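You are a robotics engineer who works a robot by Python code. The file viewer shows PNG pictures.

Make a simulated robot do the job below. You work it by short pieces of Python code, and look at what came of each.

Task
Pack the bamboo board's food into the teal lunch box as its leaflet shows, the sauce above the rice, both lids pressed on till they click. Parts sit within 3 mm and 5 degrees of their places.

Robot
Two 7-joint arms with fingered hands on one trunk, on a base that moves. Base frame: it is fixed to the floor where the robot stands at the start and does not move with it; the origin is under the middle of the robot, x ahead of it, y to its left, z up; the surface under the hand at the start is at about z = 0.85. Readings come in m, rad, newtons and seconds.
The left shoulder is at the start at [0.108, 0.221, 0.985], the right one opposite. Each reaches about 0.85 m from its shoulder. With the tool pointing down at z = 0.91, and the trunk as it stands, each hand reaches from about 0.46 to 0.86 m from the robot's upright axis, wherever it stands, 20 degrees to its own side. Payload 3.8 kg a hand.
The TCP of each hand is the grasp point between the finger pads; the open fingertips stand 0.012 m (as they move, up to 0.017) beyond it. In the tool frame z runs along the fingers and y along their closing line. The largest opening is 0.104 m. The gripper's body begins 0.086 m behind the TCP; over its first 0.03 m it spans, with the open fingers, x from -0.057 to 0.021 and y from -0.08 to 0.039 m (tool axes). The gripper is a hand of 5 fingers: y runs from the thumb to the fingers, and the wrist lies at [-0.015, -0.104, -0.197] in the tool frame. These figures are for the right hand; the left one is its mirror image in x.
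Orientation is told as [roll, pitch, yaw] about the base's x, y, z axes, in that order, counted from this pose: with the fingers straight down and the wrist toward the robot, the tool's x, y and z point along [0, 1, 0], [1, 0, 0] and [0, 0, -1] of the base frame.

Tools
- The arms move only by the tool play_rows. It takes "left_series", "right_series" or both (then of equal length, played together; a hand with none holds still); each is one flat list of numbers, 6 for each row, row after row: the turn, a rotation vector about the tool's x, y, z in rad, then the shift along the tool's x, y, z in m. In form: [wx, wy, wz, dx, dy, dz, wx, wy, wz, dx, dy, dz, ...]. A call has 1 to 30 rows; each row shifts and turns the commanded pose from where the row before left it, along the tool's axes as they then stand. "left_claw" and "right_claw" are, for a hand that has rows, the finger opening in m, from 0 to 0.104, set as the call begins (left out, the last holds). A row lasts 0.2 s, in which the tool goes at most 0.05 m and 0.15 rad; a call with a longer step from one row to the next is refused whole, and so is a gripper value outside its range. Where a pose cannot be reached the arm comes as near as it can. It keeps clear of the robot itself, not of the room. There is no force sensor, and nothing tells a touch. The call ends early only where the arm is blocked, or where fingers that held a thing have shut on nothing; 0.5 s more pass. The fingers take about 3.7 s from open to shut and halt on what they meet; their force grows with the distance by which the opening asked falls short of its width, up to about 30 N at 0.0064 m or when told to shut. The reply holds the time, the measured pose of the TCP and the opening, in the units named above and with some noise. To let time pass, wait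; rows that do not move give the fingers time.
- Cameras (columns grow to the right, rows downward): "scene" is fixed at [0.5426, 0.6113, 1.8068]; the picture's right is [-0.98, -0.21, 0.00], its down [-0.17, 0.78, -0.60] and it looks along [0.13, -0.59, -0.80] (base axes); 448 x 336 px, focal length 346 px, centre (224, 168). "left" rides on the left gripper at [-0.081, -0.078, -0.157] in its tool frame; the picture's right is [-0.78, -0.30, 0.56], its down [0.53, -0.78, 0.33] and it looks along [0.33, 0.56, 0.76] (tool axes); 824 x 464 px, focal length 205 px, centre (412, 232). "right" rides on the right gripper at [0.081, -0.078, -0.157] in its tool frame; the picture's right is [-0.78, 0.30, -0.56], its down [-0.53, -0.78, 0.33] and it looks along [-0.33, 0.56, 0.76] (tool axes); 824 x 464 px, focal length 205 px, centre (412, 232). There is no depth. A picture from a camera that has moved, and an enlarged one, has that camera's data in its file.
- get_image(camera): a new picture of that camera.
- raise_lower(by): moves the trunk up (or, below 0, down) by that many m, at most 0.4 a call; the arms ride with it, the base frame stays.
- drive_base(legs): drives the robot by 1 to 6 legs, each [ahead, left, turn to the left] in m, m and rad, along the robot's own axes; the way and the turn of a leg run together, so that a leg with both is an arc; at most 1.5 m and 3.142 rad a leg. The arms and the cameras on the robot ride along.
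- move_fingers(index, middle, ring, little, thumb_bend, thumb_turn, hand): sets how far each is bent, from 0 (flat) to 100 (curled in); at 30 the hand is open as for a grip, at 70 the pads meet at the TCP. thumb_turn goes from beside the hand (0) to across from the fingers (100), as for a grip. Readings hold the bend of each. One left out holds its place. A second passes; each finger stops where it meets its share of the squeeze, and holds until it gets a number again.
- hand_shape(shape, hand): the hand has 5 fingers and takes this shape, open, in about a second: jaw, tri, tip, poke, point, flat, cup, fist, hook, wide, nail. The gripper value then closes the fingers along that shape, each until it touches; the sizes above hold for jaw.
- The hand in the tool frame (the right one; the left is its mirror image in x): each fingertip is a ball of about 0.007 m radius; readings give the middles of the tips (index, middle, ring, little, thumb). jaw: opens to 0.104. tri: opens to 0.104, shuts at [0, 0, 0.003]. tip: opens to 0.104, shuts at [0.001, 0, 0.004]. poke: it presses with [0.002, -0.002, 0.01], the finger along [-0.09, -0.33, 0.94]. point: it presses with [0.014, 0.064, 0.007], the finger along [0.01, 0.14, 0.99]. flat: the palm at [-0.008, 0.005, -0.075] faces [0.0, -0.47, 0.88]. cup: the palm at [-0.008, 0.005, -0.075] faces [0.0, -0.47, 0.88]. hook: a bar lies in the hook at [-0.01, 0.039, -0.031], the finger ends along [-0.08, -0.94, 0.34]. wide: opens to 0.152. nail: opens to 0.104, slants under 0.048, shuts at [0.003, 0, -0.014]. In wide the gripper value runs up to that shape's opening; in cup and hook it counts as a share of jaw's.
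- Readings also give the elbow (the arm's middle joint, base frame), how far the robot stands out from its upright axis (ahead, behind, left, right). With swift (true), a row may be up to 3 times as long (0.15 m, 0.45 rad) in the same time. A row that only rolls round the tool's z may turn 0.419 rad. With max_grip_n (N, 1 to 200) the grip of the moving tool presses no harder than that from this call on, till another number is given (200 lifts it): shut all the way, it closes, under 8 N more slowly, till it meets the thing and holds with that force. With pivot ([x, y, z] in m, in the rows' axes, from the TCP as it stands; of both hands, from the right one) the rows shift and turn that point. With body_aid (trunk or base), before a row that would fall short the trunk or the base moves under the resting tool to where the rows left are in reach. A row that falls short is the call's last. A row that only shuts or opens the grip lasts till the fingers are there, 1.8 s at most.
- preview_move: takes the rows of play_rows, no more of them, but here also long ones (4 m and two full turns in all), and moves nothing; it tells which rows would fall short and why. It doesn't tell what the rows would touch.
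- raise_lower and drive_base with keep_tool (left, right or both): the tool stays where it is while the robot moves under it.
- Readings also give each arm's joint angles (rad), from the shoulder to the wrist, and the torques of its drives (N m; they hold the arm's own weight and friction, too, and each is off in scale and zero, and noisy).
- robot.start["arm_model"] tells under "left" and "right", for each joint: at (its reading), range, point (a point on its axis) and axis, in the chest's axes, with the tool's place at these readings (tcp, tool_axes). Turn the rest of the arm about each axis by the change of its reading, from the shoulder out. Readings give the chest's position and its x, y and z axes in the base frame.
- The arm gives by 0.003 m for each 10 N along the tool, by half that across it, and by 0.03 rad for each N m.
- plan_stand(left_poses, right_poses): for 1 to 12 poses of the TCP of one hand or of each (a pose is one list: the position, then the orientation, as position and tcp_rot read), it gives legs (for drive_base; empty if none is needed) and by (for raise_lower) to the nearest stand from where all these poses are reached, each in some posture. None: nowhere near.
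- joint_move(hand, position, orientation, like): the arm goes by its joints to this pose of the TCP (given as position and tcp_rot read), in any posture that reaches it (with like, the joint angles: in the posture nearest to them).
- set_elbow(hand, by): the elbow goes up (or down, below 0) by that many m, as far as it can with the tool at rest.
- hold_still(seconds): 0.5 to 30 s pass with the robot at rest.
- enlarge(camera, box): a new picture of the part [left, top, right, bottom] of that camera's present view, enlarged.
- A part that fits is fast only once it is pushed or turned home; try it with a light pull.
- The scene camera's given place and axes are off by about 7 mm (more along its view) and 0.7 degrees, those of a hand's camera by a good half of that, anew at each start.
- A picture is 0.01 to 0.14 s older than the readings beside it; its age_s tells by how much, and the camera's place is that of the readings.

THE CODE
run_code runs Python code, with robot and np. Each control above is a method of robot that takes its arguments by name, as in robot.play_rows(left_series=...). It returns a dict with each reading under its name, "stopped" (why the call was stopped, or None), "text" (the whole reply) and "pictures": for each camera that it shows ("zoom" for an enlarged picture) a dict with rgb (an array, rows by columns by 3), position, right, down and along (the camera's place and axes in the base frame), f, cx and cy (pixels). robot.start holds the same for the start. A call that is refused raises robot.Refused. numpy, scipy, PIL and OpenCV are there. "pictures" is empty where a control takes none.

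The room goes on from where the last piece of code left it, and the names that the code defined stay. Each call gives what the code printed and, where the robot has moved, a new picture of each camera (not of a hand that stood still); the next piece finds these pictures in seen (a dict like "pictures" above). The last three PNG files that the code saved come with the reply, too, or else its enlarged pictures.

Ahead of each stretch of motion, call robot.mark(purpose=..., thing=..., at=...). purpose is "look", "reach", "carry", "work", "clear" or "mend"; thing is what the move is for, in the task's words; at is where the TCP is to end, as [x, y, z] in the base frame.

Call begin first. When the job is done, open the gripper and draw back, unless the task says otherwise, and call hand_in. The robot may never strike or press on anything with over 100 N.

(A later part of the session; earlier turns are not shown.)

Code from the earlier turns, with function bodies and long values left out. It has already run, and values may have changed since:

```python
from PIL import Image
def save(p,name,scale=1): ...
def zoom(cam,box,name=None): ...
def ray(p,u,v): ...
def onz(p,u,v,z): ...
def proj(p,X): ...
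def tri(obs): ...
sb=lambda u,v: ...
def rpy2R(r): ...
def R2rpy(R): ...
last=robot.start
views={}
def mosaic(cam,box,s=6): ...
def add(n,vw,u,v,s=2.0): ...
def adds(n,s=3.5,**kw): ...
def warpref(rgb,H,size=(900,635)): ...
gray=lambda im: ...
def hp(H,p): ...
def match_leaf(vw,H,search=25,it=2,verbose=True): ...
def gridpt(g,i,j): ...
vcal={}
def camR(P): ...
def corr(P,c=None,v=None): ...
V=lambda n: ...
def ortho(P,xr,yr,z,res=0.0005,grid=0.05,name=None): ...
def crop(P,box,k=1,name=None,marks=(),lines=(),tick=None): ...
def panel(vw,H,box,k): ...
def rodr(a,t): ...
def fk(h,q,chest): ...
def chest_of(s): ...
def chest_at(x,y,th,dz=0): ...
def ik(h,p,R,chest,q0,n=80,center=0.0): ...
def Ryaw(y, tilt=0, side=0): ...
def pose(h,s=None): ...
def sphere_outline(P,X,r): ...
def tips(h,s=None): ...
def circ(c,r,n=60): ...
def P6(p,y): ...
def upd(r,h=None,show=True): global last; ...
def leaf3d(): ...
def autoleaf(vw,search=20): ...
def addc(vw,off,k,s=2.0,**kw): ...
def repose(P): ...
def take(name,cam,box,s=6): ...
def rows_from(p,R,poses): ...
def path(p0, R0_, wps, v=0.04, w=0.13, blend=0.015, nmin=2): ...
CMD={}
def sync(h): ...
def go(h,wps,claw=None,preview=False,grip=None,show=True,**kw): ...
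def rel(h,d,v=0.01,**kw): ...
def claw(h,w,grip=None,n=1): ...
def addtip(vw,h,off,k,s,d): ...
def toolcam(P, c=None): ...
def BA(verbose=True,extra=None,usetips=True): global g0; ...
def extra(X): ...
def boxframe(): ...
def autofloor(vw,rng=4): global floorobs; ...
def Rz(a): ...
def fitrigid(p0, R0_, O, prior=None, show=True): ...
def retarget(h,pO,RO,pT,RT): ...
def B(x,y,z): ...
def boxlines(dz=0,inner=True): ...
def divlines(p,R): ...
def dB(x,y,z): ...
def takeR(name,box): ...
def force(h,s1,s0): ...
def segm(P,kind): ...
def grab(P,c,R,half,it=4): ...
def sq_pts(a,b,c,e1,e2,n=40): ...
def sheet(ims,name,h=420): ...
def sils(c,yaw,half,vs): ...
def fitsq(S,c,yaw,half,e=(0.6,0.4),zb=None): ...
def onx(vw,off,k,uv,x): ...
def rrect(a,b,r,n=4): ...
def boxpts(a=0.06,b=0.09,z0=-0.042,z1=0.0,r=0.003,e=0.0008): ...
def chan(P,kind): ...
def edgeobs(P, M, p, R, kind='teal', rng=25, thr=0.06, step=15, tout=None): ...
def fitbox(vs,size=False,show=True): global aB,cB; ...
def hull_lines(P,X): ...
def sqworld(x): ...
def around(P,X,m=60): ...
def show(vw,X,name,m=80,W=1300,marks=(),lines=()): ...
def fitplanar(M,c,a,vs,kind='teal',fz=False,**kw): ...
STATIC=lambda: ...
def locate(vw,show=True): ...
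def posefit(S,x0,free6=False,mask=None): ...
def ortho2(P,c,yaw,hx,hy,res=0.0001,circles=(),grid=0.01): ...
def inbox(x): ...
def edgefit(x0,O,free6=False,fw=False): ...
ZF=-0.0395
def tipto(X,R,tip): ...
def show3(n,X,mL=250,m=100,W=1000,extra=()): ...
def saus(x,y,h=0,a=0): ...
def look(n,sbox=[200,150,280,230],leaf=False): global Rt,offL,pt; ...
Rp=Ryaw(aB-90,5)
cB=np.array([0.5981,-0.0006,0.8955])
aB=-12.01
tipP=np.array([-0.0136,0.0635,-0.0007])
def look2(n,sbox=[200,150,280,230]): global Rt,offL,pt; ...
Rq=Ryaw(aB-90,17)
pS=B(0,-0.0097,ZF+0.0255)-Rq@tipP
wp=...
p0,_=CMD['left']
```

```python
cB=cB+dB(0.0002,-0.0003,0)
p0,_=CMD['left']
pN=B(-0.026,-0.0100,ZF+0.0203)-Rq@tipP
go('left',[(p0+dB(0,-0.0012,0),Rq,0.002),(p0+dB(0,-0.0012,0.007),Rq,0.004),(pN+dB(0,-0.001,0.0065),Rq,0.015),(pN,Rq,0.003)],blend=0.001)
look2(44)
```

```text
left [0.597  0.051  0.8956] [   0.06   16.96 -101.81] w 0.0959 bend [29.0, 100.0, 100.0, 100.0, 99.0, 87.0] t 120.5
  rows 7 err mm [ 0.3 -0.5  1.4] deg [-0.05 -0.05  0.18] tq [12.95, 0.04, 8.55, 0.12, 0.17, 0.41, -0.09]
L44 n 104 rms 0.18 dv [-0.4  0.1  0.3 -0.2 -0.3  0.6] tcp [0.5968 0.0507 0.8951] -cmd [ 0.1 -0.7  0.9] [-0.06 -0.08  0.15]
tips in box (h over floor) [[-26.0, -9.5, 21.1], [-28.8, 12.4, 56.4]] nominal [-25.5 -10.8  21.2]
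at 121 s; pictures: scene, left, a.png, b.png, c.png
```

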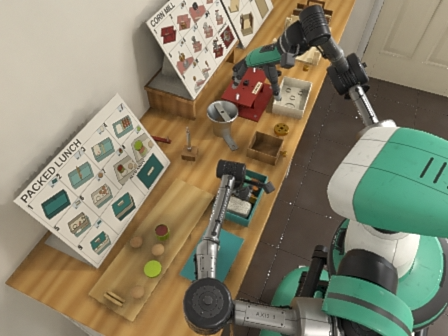

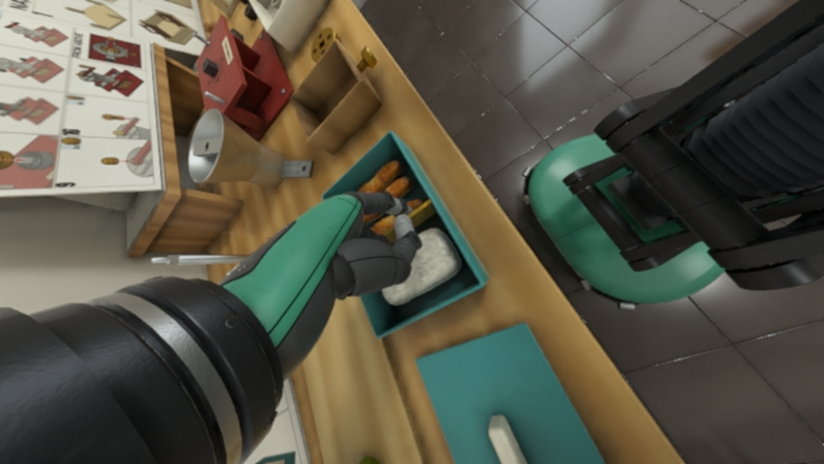

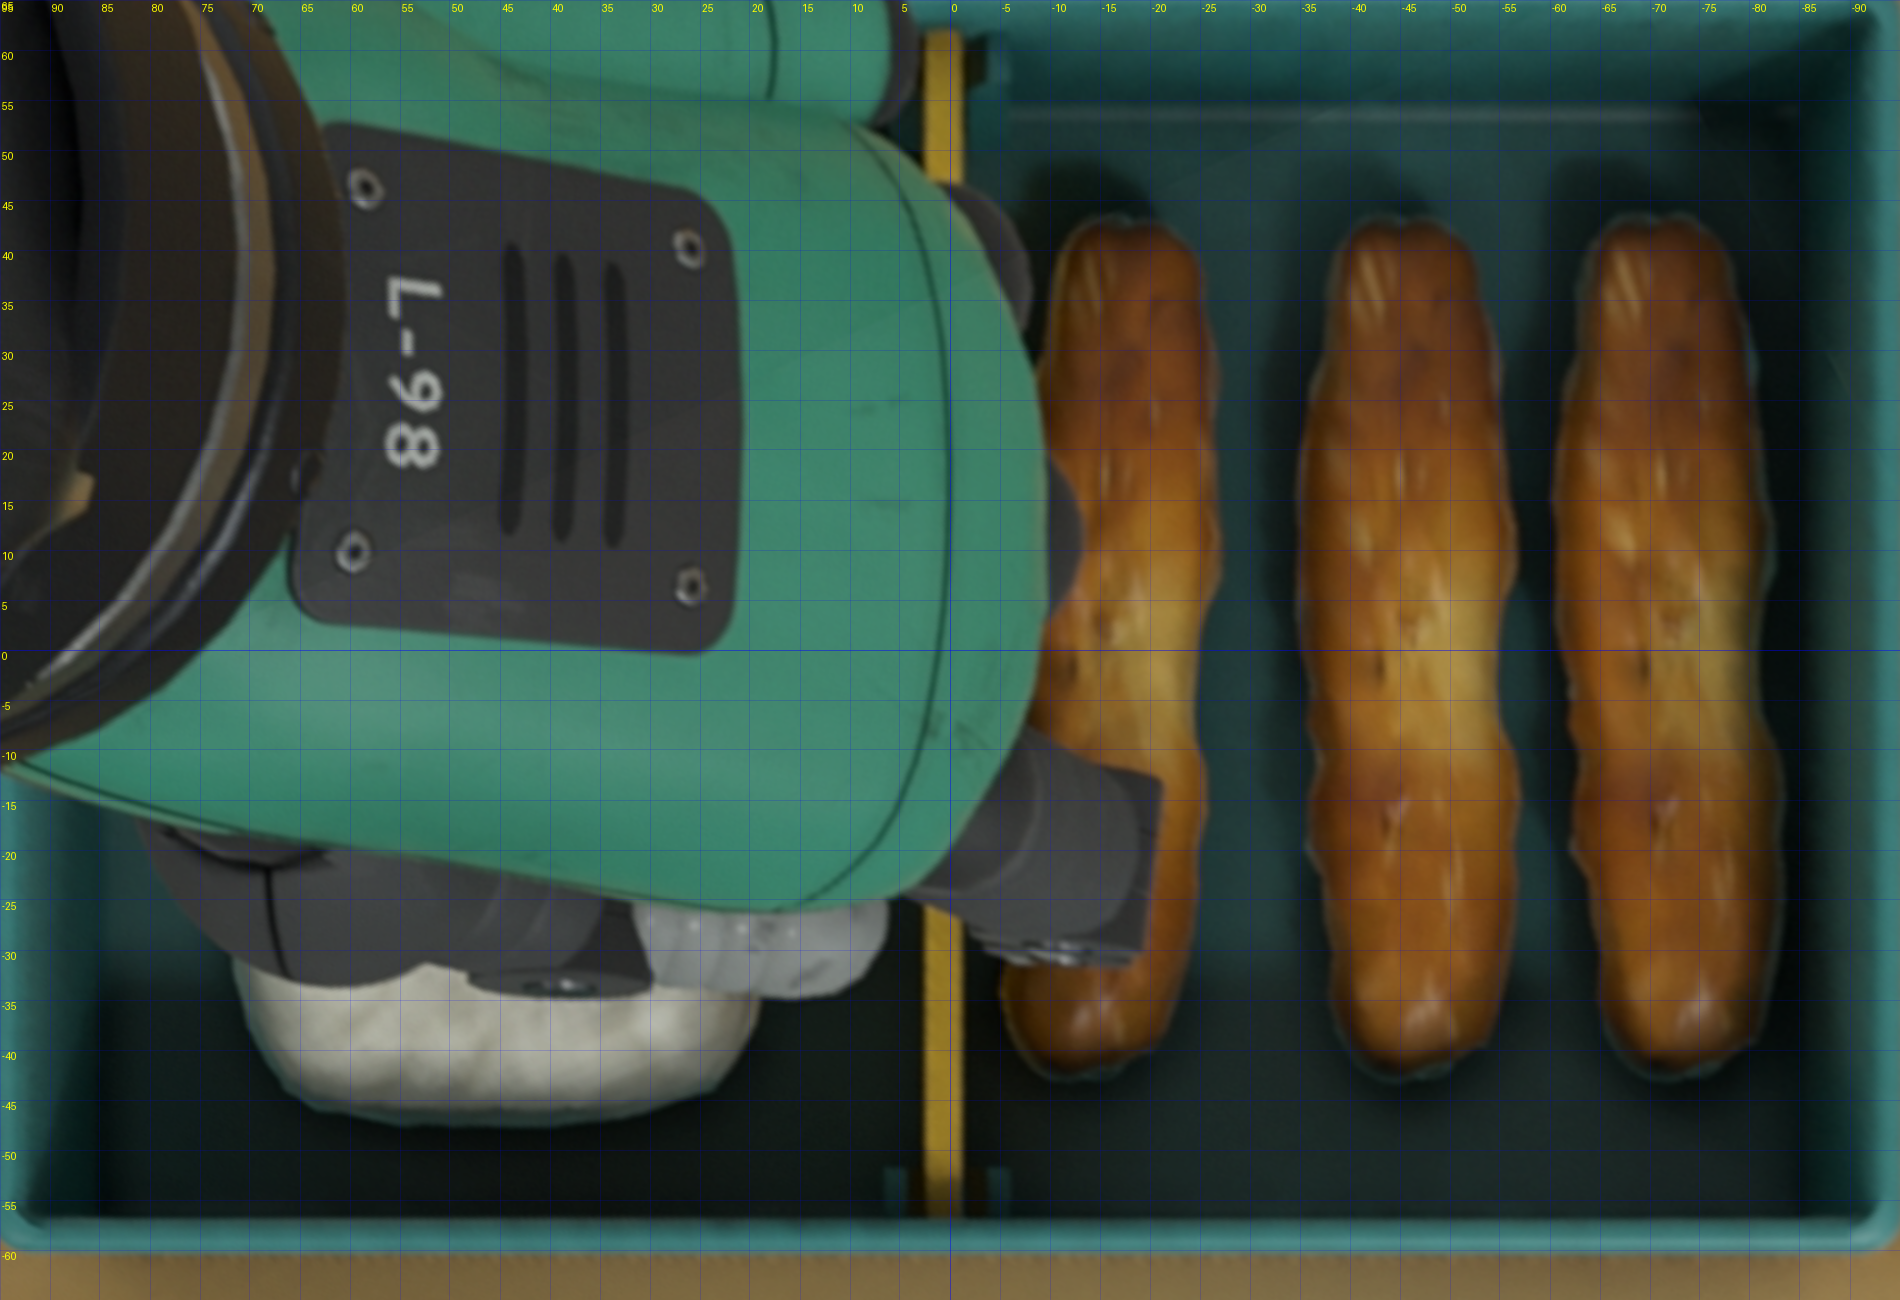

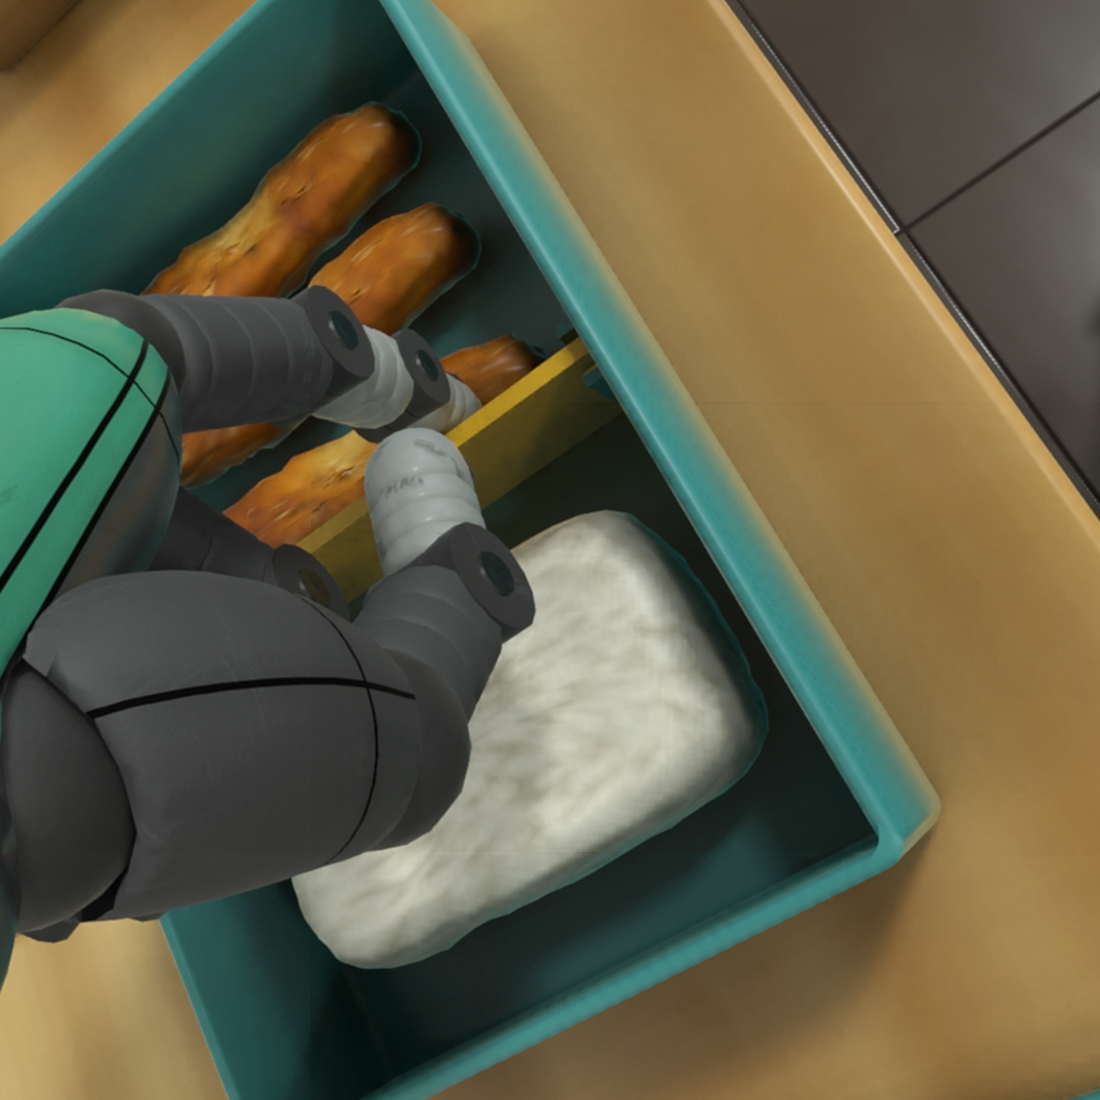

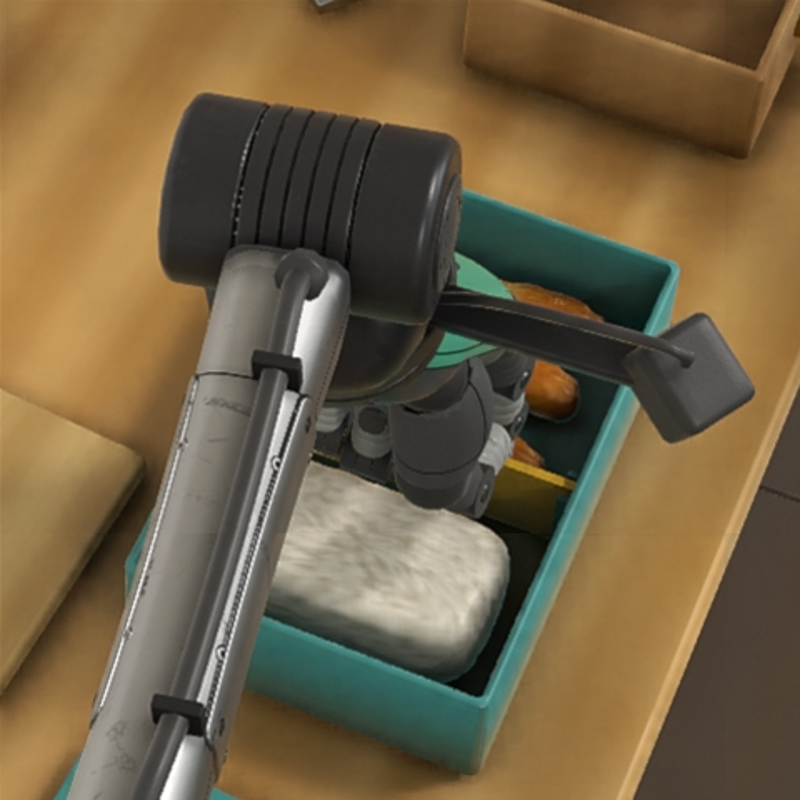

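```python
cB=cB+dB(0,0.0002,0)
p0,_=CMD['left']
go('left',[(p0+dB(0,-0.0002,-0.001),Rq,0.001),(p0+dB(0,-0.0066,-0.001),Rq,0.002)],blend=0.0)
look2(45)
```

```text
left [0.596  0.0444 0.8946] [   0.11   16.9  -101.81] w 0.0 bend [29.0, 100.0, 100.0, 100.0, 99.0, 87.0] t 122.1
  rows 5 err mm [ 0.7 -0.6  1.4] deg [-0.12 -0.09  0.16] tq [13.53, -0.04, 8.19, -0.17, 0.13, 0.19, -0.13]
L45 n 104 rms 0.32 dv [ 0.2  0.1  0.1  0.8 -0.1  1.2] tcp [0.5954 0.0444 0.8928] -cmd [ 0.1 -0.6 -0.4] [-0.11 -0.07  0.11]
tips in box (h over floor) [[-26.2, -16.3, 18.1], [-28.8, 5.7, 54.1]] nominal [-25.6 -17.5  19. ]
at 122 s; pictures: scene, left, a.png, b.png, c.png
```

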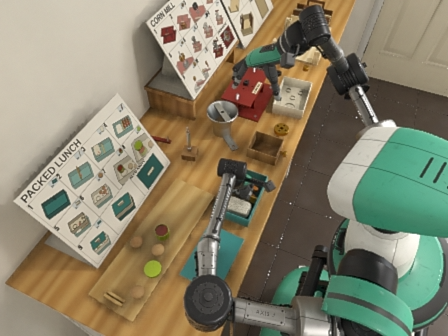

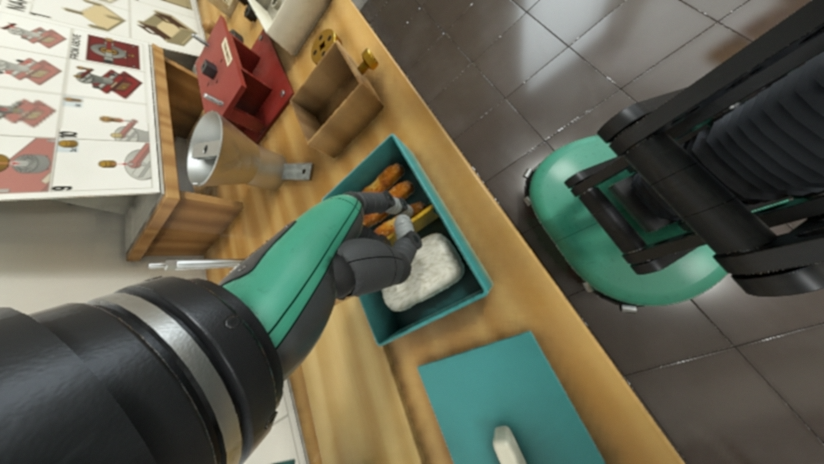

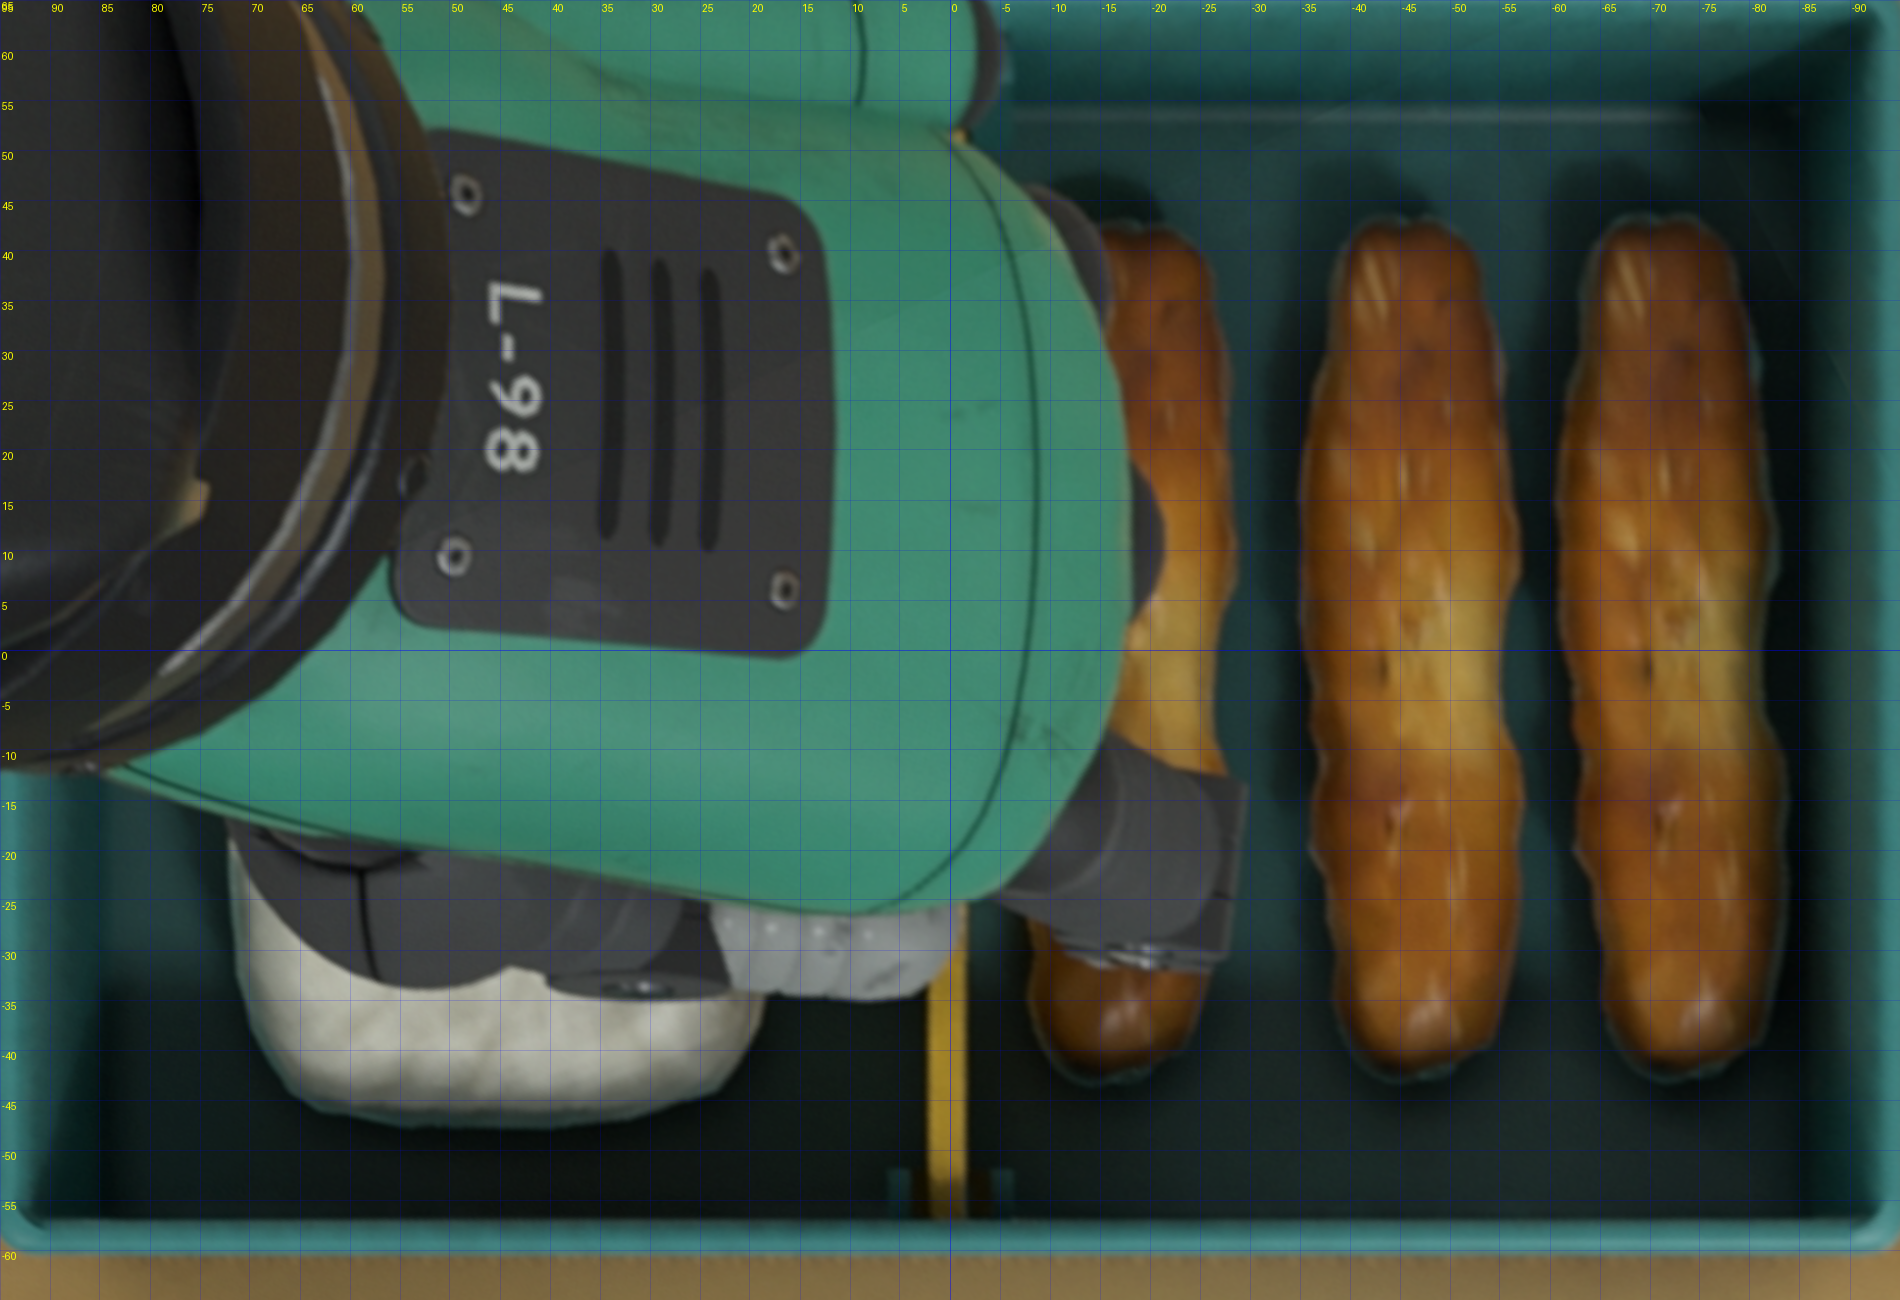

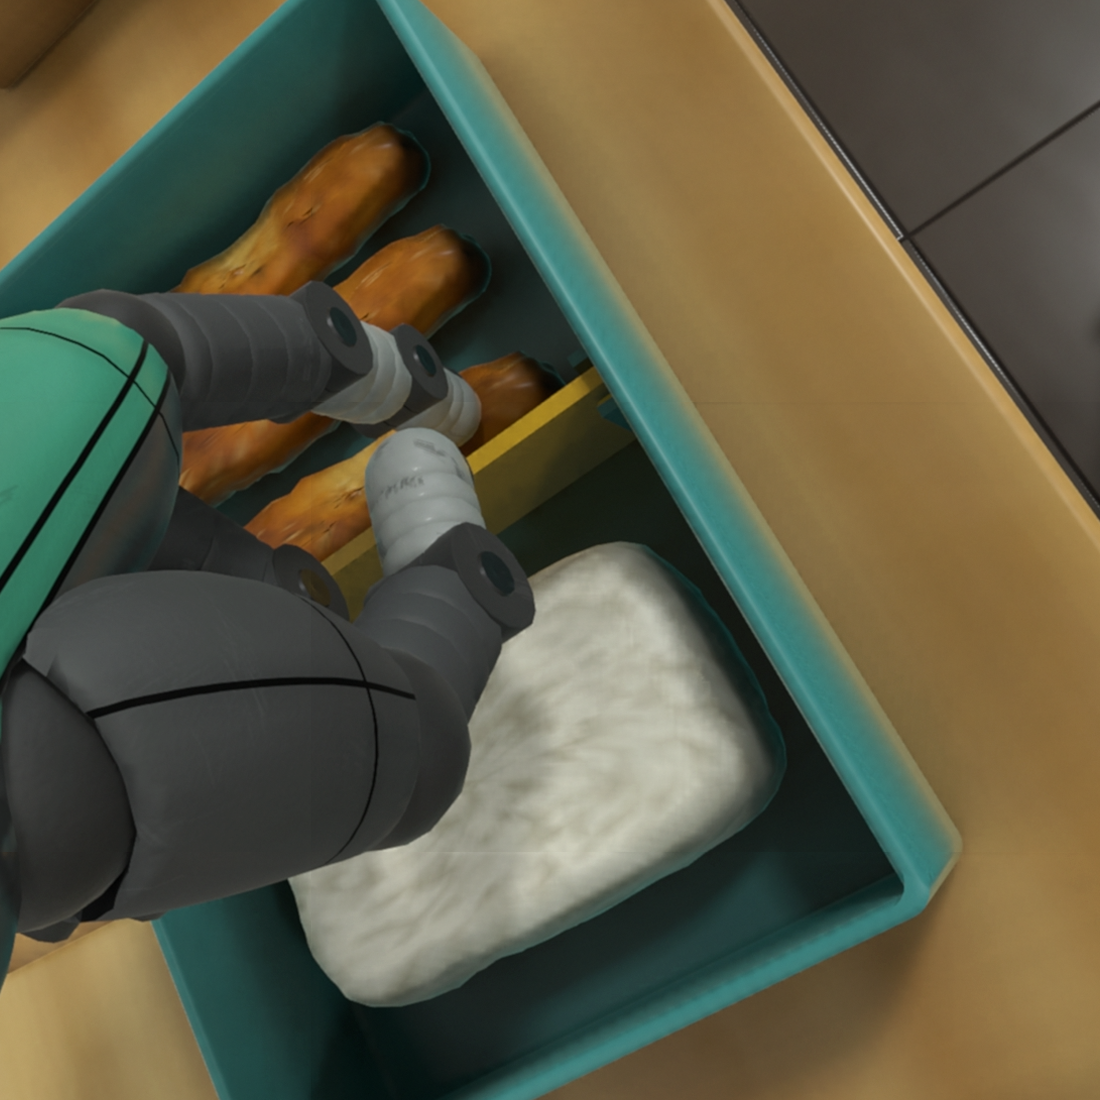

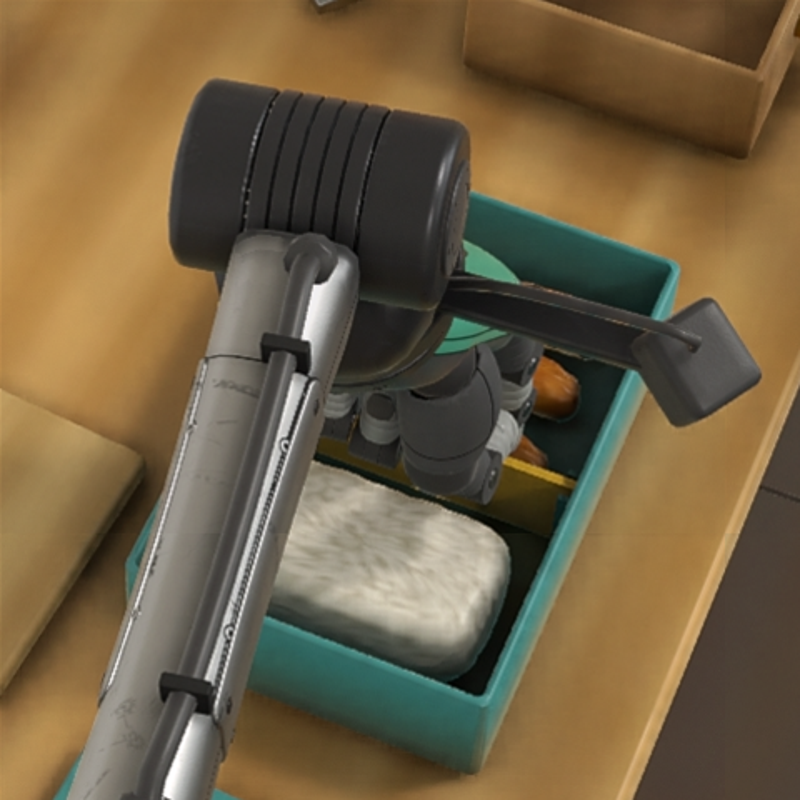

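```python
p0,_=CMD['left']
pN=B(-0.022,-0.0095,ZF+0.0190)-Rq@tipP
go('left',[(p0+dB(0,0,0.006),Rq,0.004),(pN+dB(0,0,0.006),Rq,0.005),(pN,Rq,0.003),(pN+dB(0,-0.0025,0),Rq,0.0015)],blend=0.0005)
look2(46)
```

```text
left [0.6009 0.0497 0.8959] [   0.17   16.67 -101.81] w 0.096 bend [29.0, 100.0, 100.0, 100.0, 99.0, 87.0] t 123.9
  rows 7 err mm [0.7 0.8 3. ] deg [-0.35 -0.09  0.15] tq [12.23, -1.15, 7.79, 0.01, 0.1, 0.3, -0.1]
L46 n 107 rms 0.35 dv [-0.2  0.   0.1  0.7  0.   1.4] tcp [0.6008 0.0497 0.8943] -cmd [0.6 0.8 1.4] [-0.33 -0.09  0.14]
tips in box (h over floor) [[-22.0, -10.0, 19.4], [-24.6, 12.1, 55.8]] nominal [-21.4 -11.2  20.7]
at 124 s; pictures: scene, left, a.png, b.png, c.png
```

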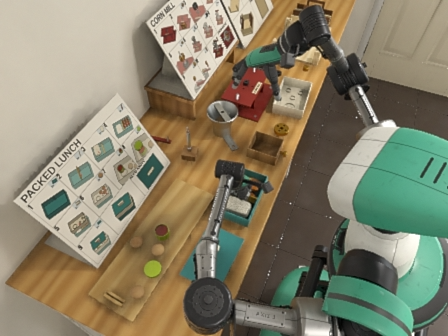

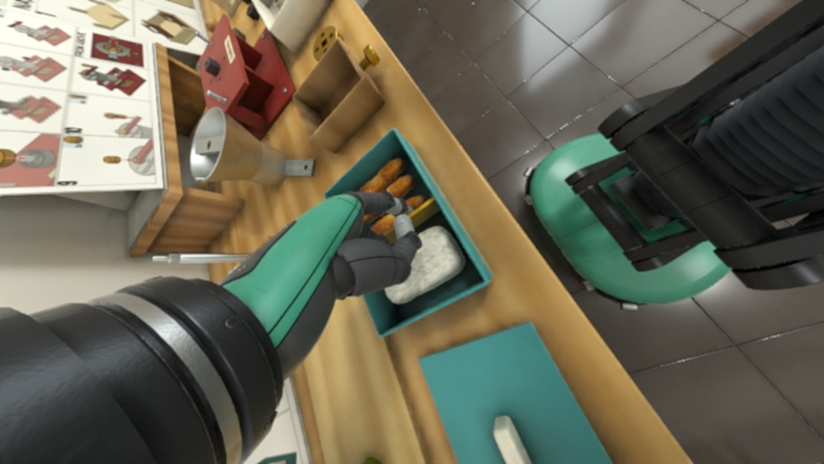

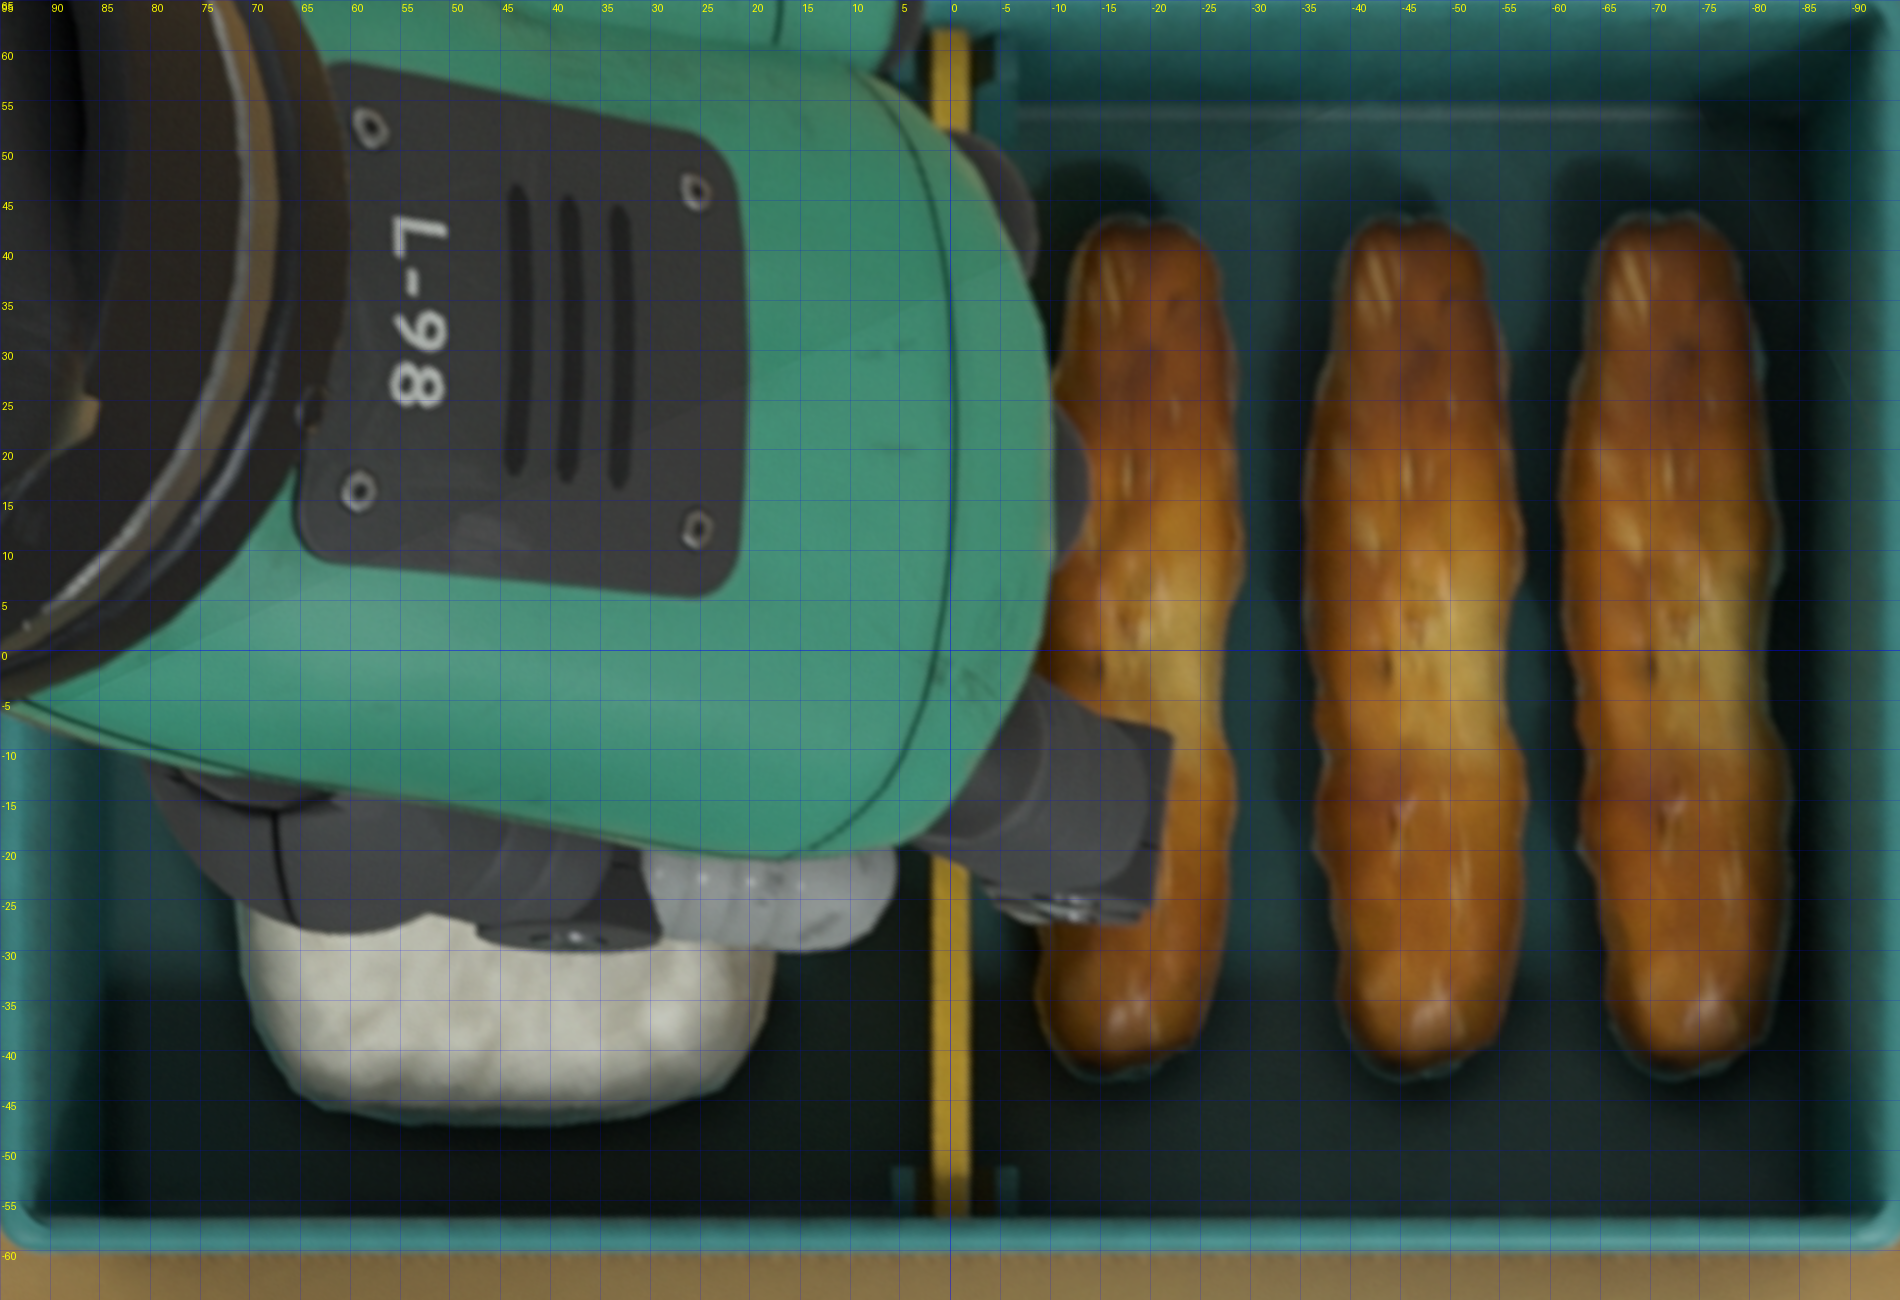

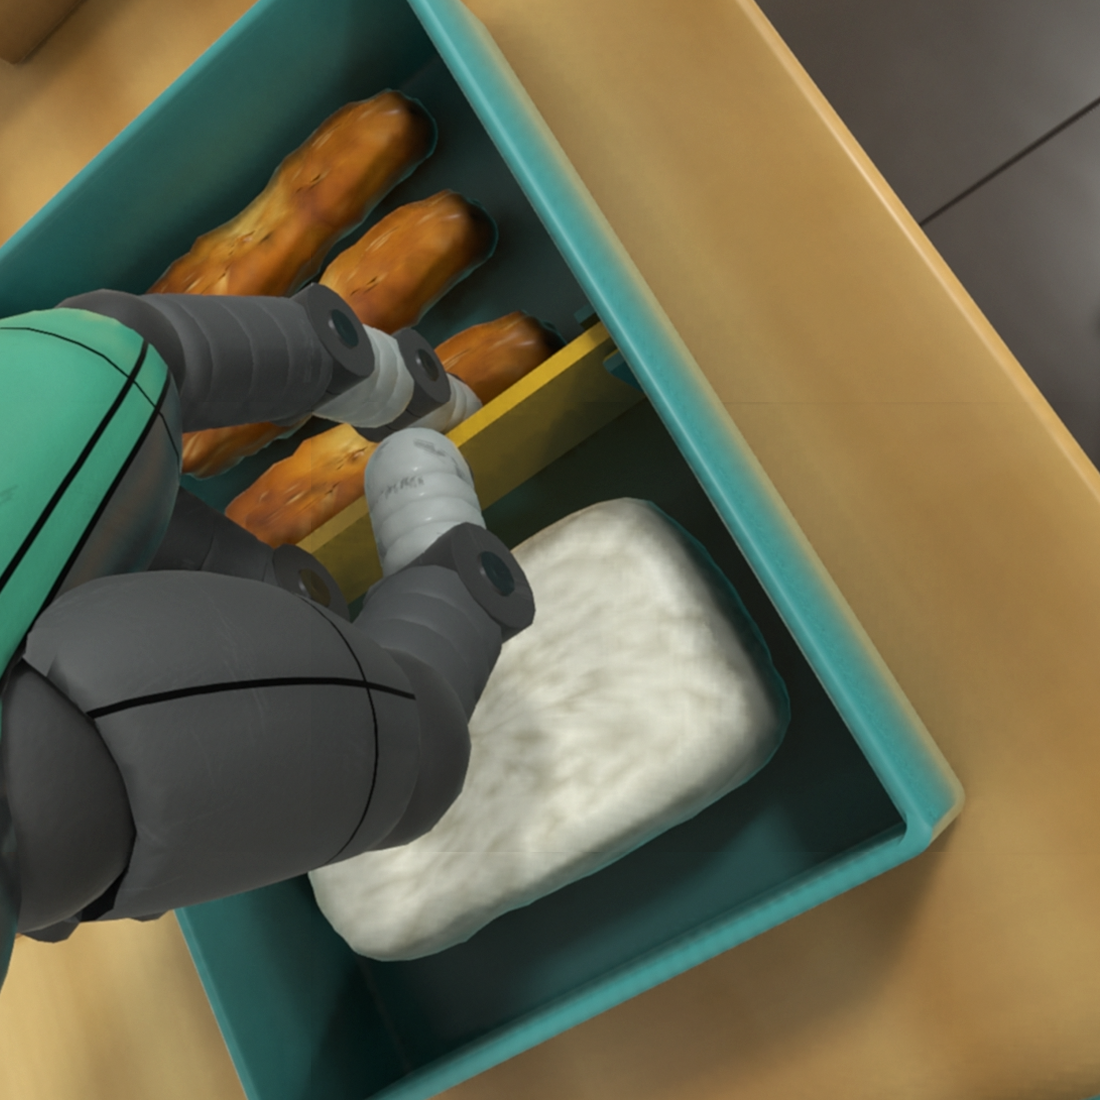

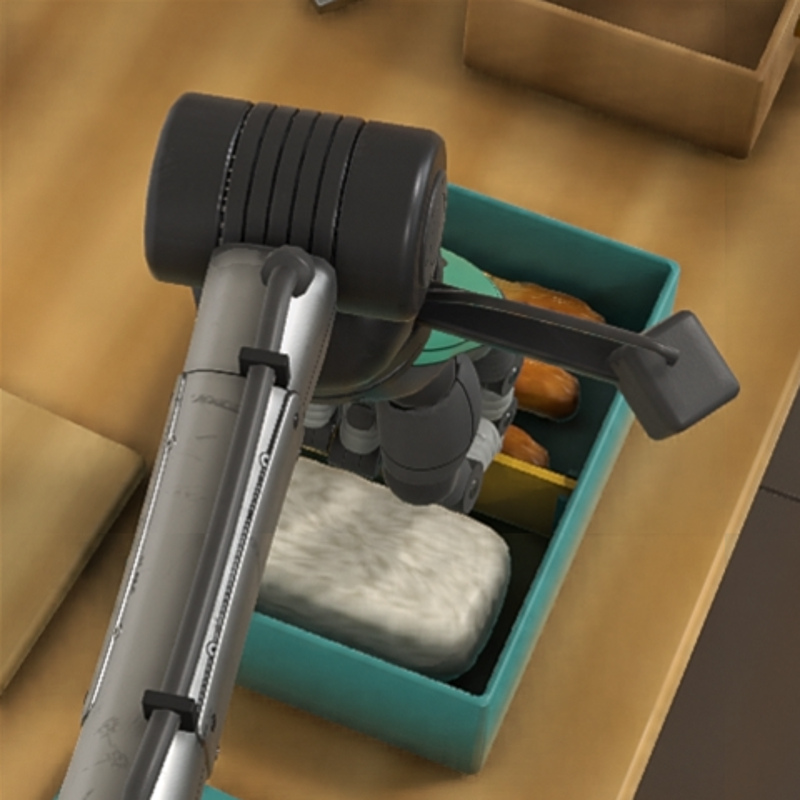

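```python
cB=cB+dB(0,-0.0004,0)
P=robot.get_image(camera='right')['pictures']['right']
Image.fromarray(P['rgb']).resize((1648,928),Image.BICUBIC).save('a.png')
print(proj(P,np.array([0.47,-0.51,0.89])))
print({k:v for k,v in last.items() if k not in('pictures','text')})
```

```text
[463.4603 369.4755]
{'stopped': None, 'clock': 123.9, 'left_position': [0.6009, 0.0497, 0.8959], 'left_tcp_rot': [0.003, 0.291, -1.777], 'left_gripper_width': 0.096, 'left_shape': 'point', 'left_bend': [29.0, 100.0, 100.0, 100.0, 99.0, 87.0], 'left_fingertips': [[-0.0142, 0.0627, 0.0009], [0.0097, -0.0068, -0.0572], [0.0249, -0.0096, -0.0627], [0.0368, -0.009, -0.0674], [-0.0167, 0.0311, -0.0276]], 'left_joint angles': [1.855, 0.436, -1.548, 1.784, 1.698, -1.258, -0.182], 'left_joint torques': [12.23, -1.15, 7.79, 0.01, 0.1, 0.3, -0.1], 'left_elbow': [0.6065, 0.4183, 1.097], 'right_position': [0.5915, -0.0908, 1.2286], 'right_tcp_rot': [0.004, -0.002, -0.254], 'right_gripper_width': 0.1037, 'right_shape': 'jaw', 'right_bend': [30.0, 30.0, 30.0, 30.0, 30.0, 97.0], 'right_fingertips': [[0.0055, 0.0579, 0.0029], [-0.0109, 0.059, 0.0032], [-0.0277, 0.0585, 0.0002], [-0.0427, 0.0569, -0.0189], [-0.0005, -0.0581, 0.0027]], 'right_joint angles': [2.208, 0.77, -0.988, 1.73, -1.677, 2.009, -2.253], 'right_joint torques': [11.97, -1.93, 4.99, -2.21, -0.55, -0.43, 0.0], 'right_elbow': [0.3496, -0.2624, 1.1867], "left joints allow a turn about the tool's z of": [2.094, -3.142], 'trunk travel left (down, up)': [-0.166, 0.29], 'robot x, y, heading': [0.1904, 0.1995, -0.254], 'stands out': [0.54, 0.359, 0.375, 0.485], 'chest position': [0.2197, 0.1905, 1.0912], 'chest axes': [[0.9443, -0.2472, -0.2172], [0.2532, 0.9674, -0.0001], [0.2101, -0.0549, 0.9761]]}
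at 124 s; pictures: a.png
```

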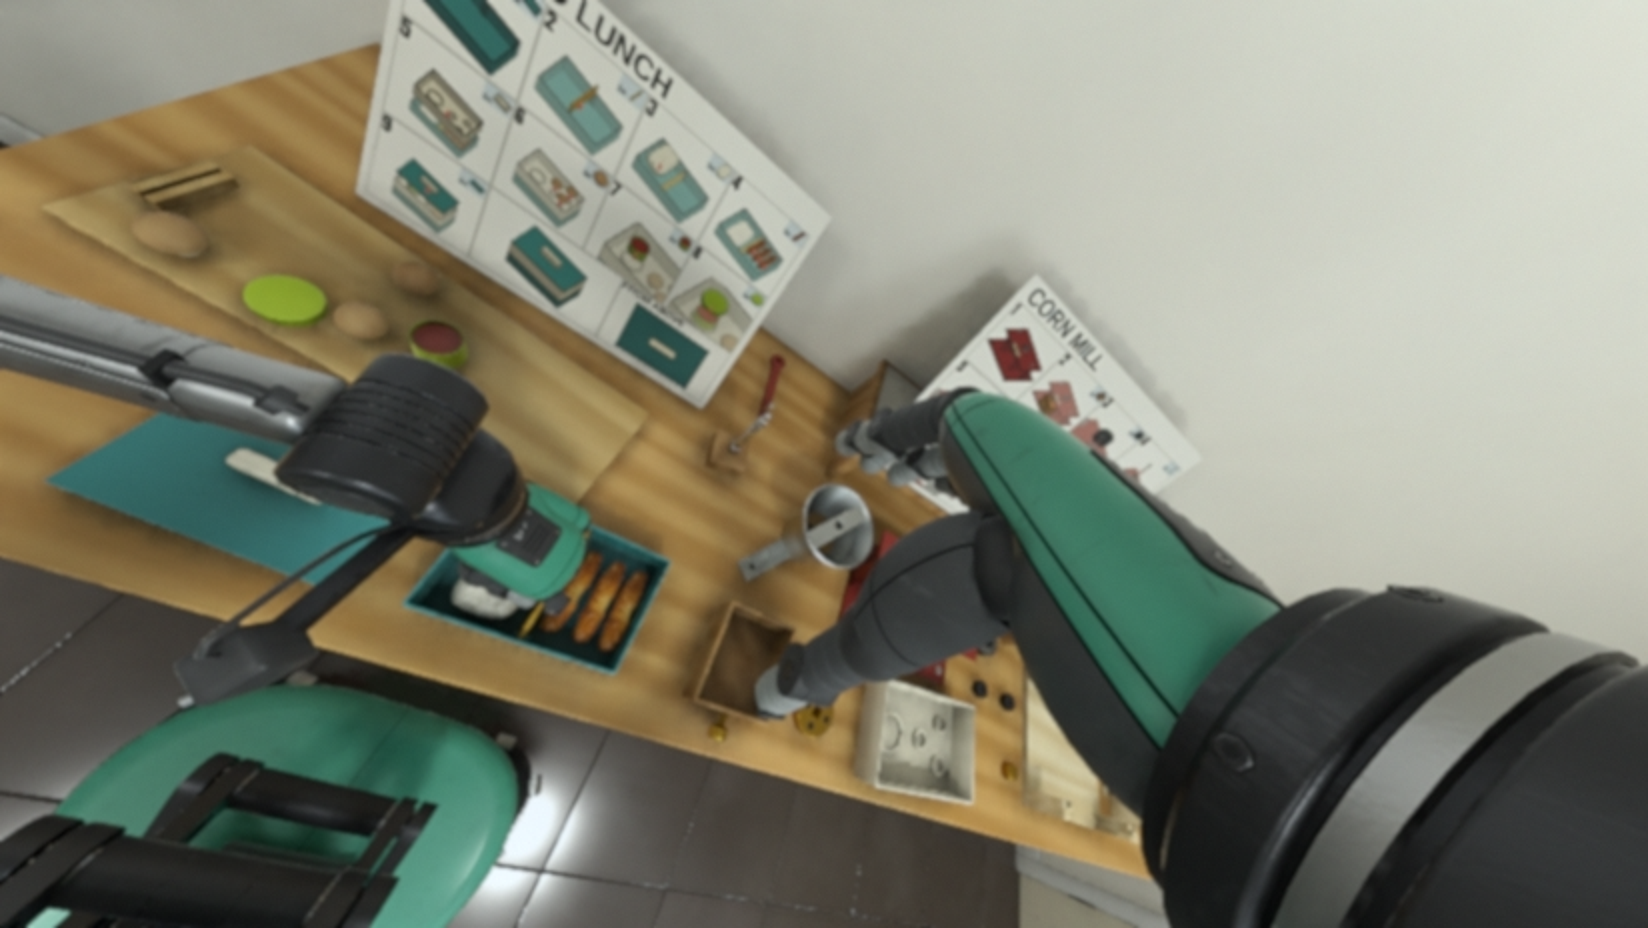

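```python
takeR('R47',[410,325,510,420]);take('S47','scene',[250,65,325,135])
PL=V('L46');
Pl=robot.get_image(camera='left')['pictures']['left'];u=proj(Pl,np.array([0.47,-0.51,0.89]));print(u)
take('L47','left',[290,0,365,56])
for k in('position','right','down','along','_R'): views['L47'][k]=views['L46'][k]
vcal['L47']=vcal['L46']
X=np.array([[0.47,-0.51,0.88]])
print(crop(V('R47'),[0,0,600,570],2,'a.png',tick=50).size)
print(crop(V('S47'),[0,0,450,420],2.5,'b.png',tick=50).size)
for n in ['L35','L36','L37','L38','L39']: print(n,proj(V(n),X))
show('L37',boxpts()@Rz(-8).T+[0.47,-0.51,0.9],'c.png',m=50,W=1000)
```

```text
[278.6756 -19.4188]
(1200, 1140)
(1125, 1050)
L35 [[639.8863  81.7087]]
L36 [[629.8674  72.7031]]
L37 [[638.9744  83.7094]]
L38 [[636.9422   6.0346]]
L39 [[560.0971 -79.932 ]]
L37 c.png off [413, -209] k 1.6
at 124 s; pictures: a.png, b.png, c.png
```

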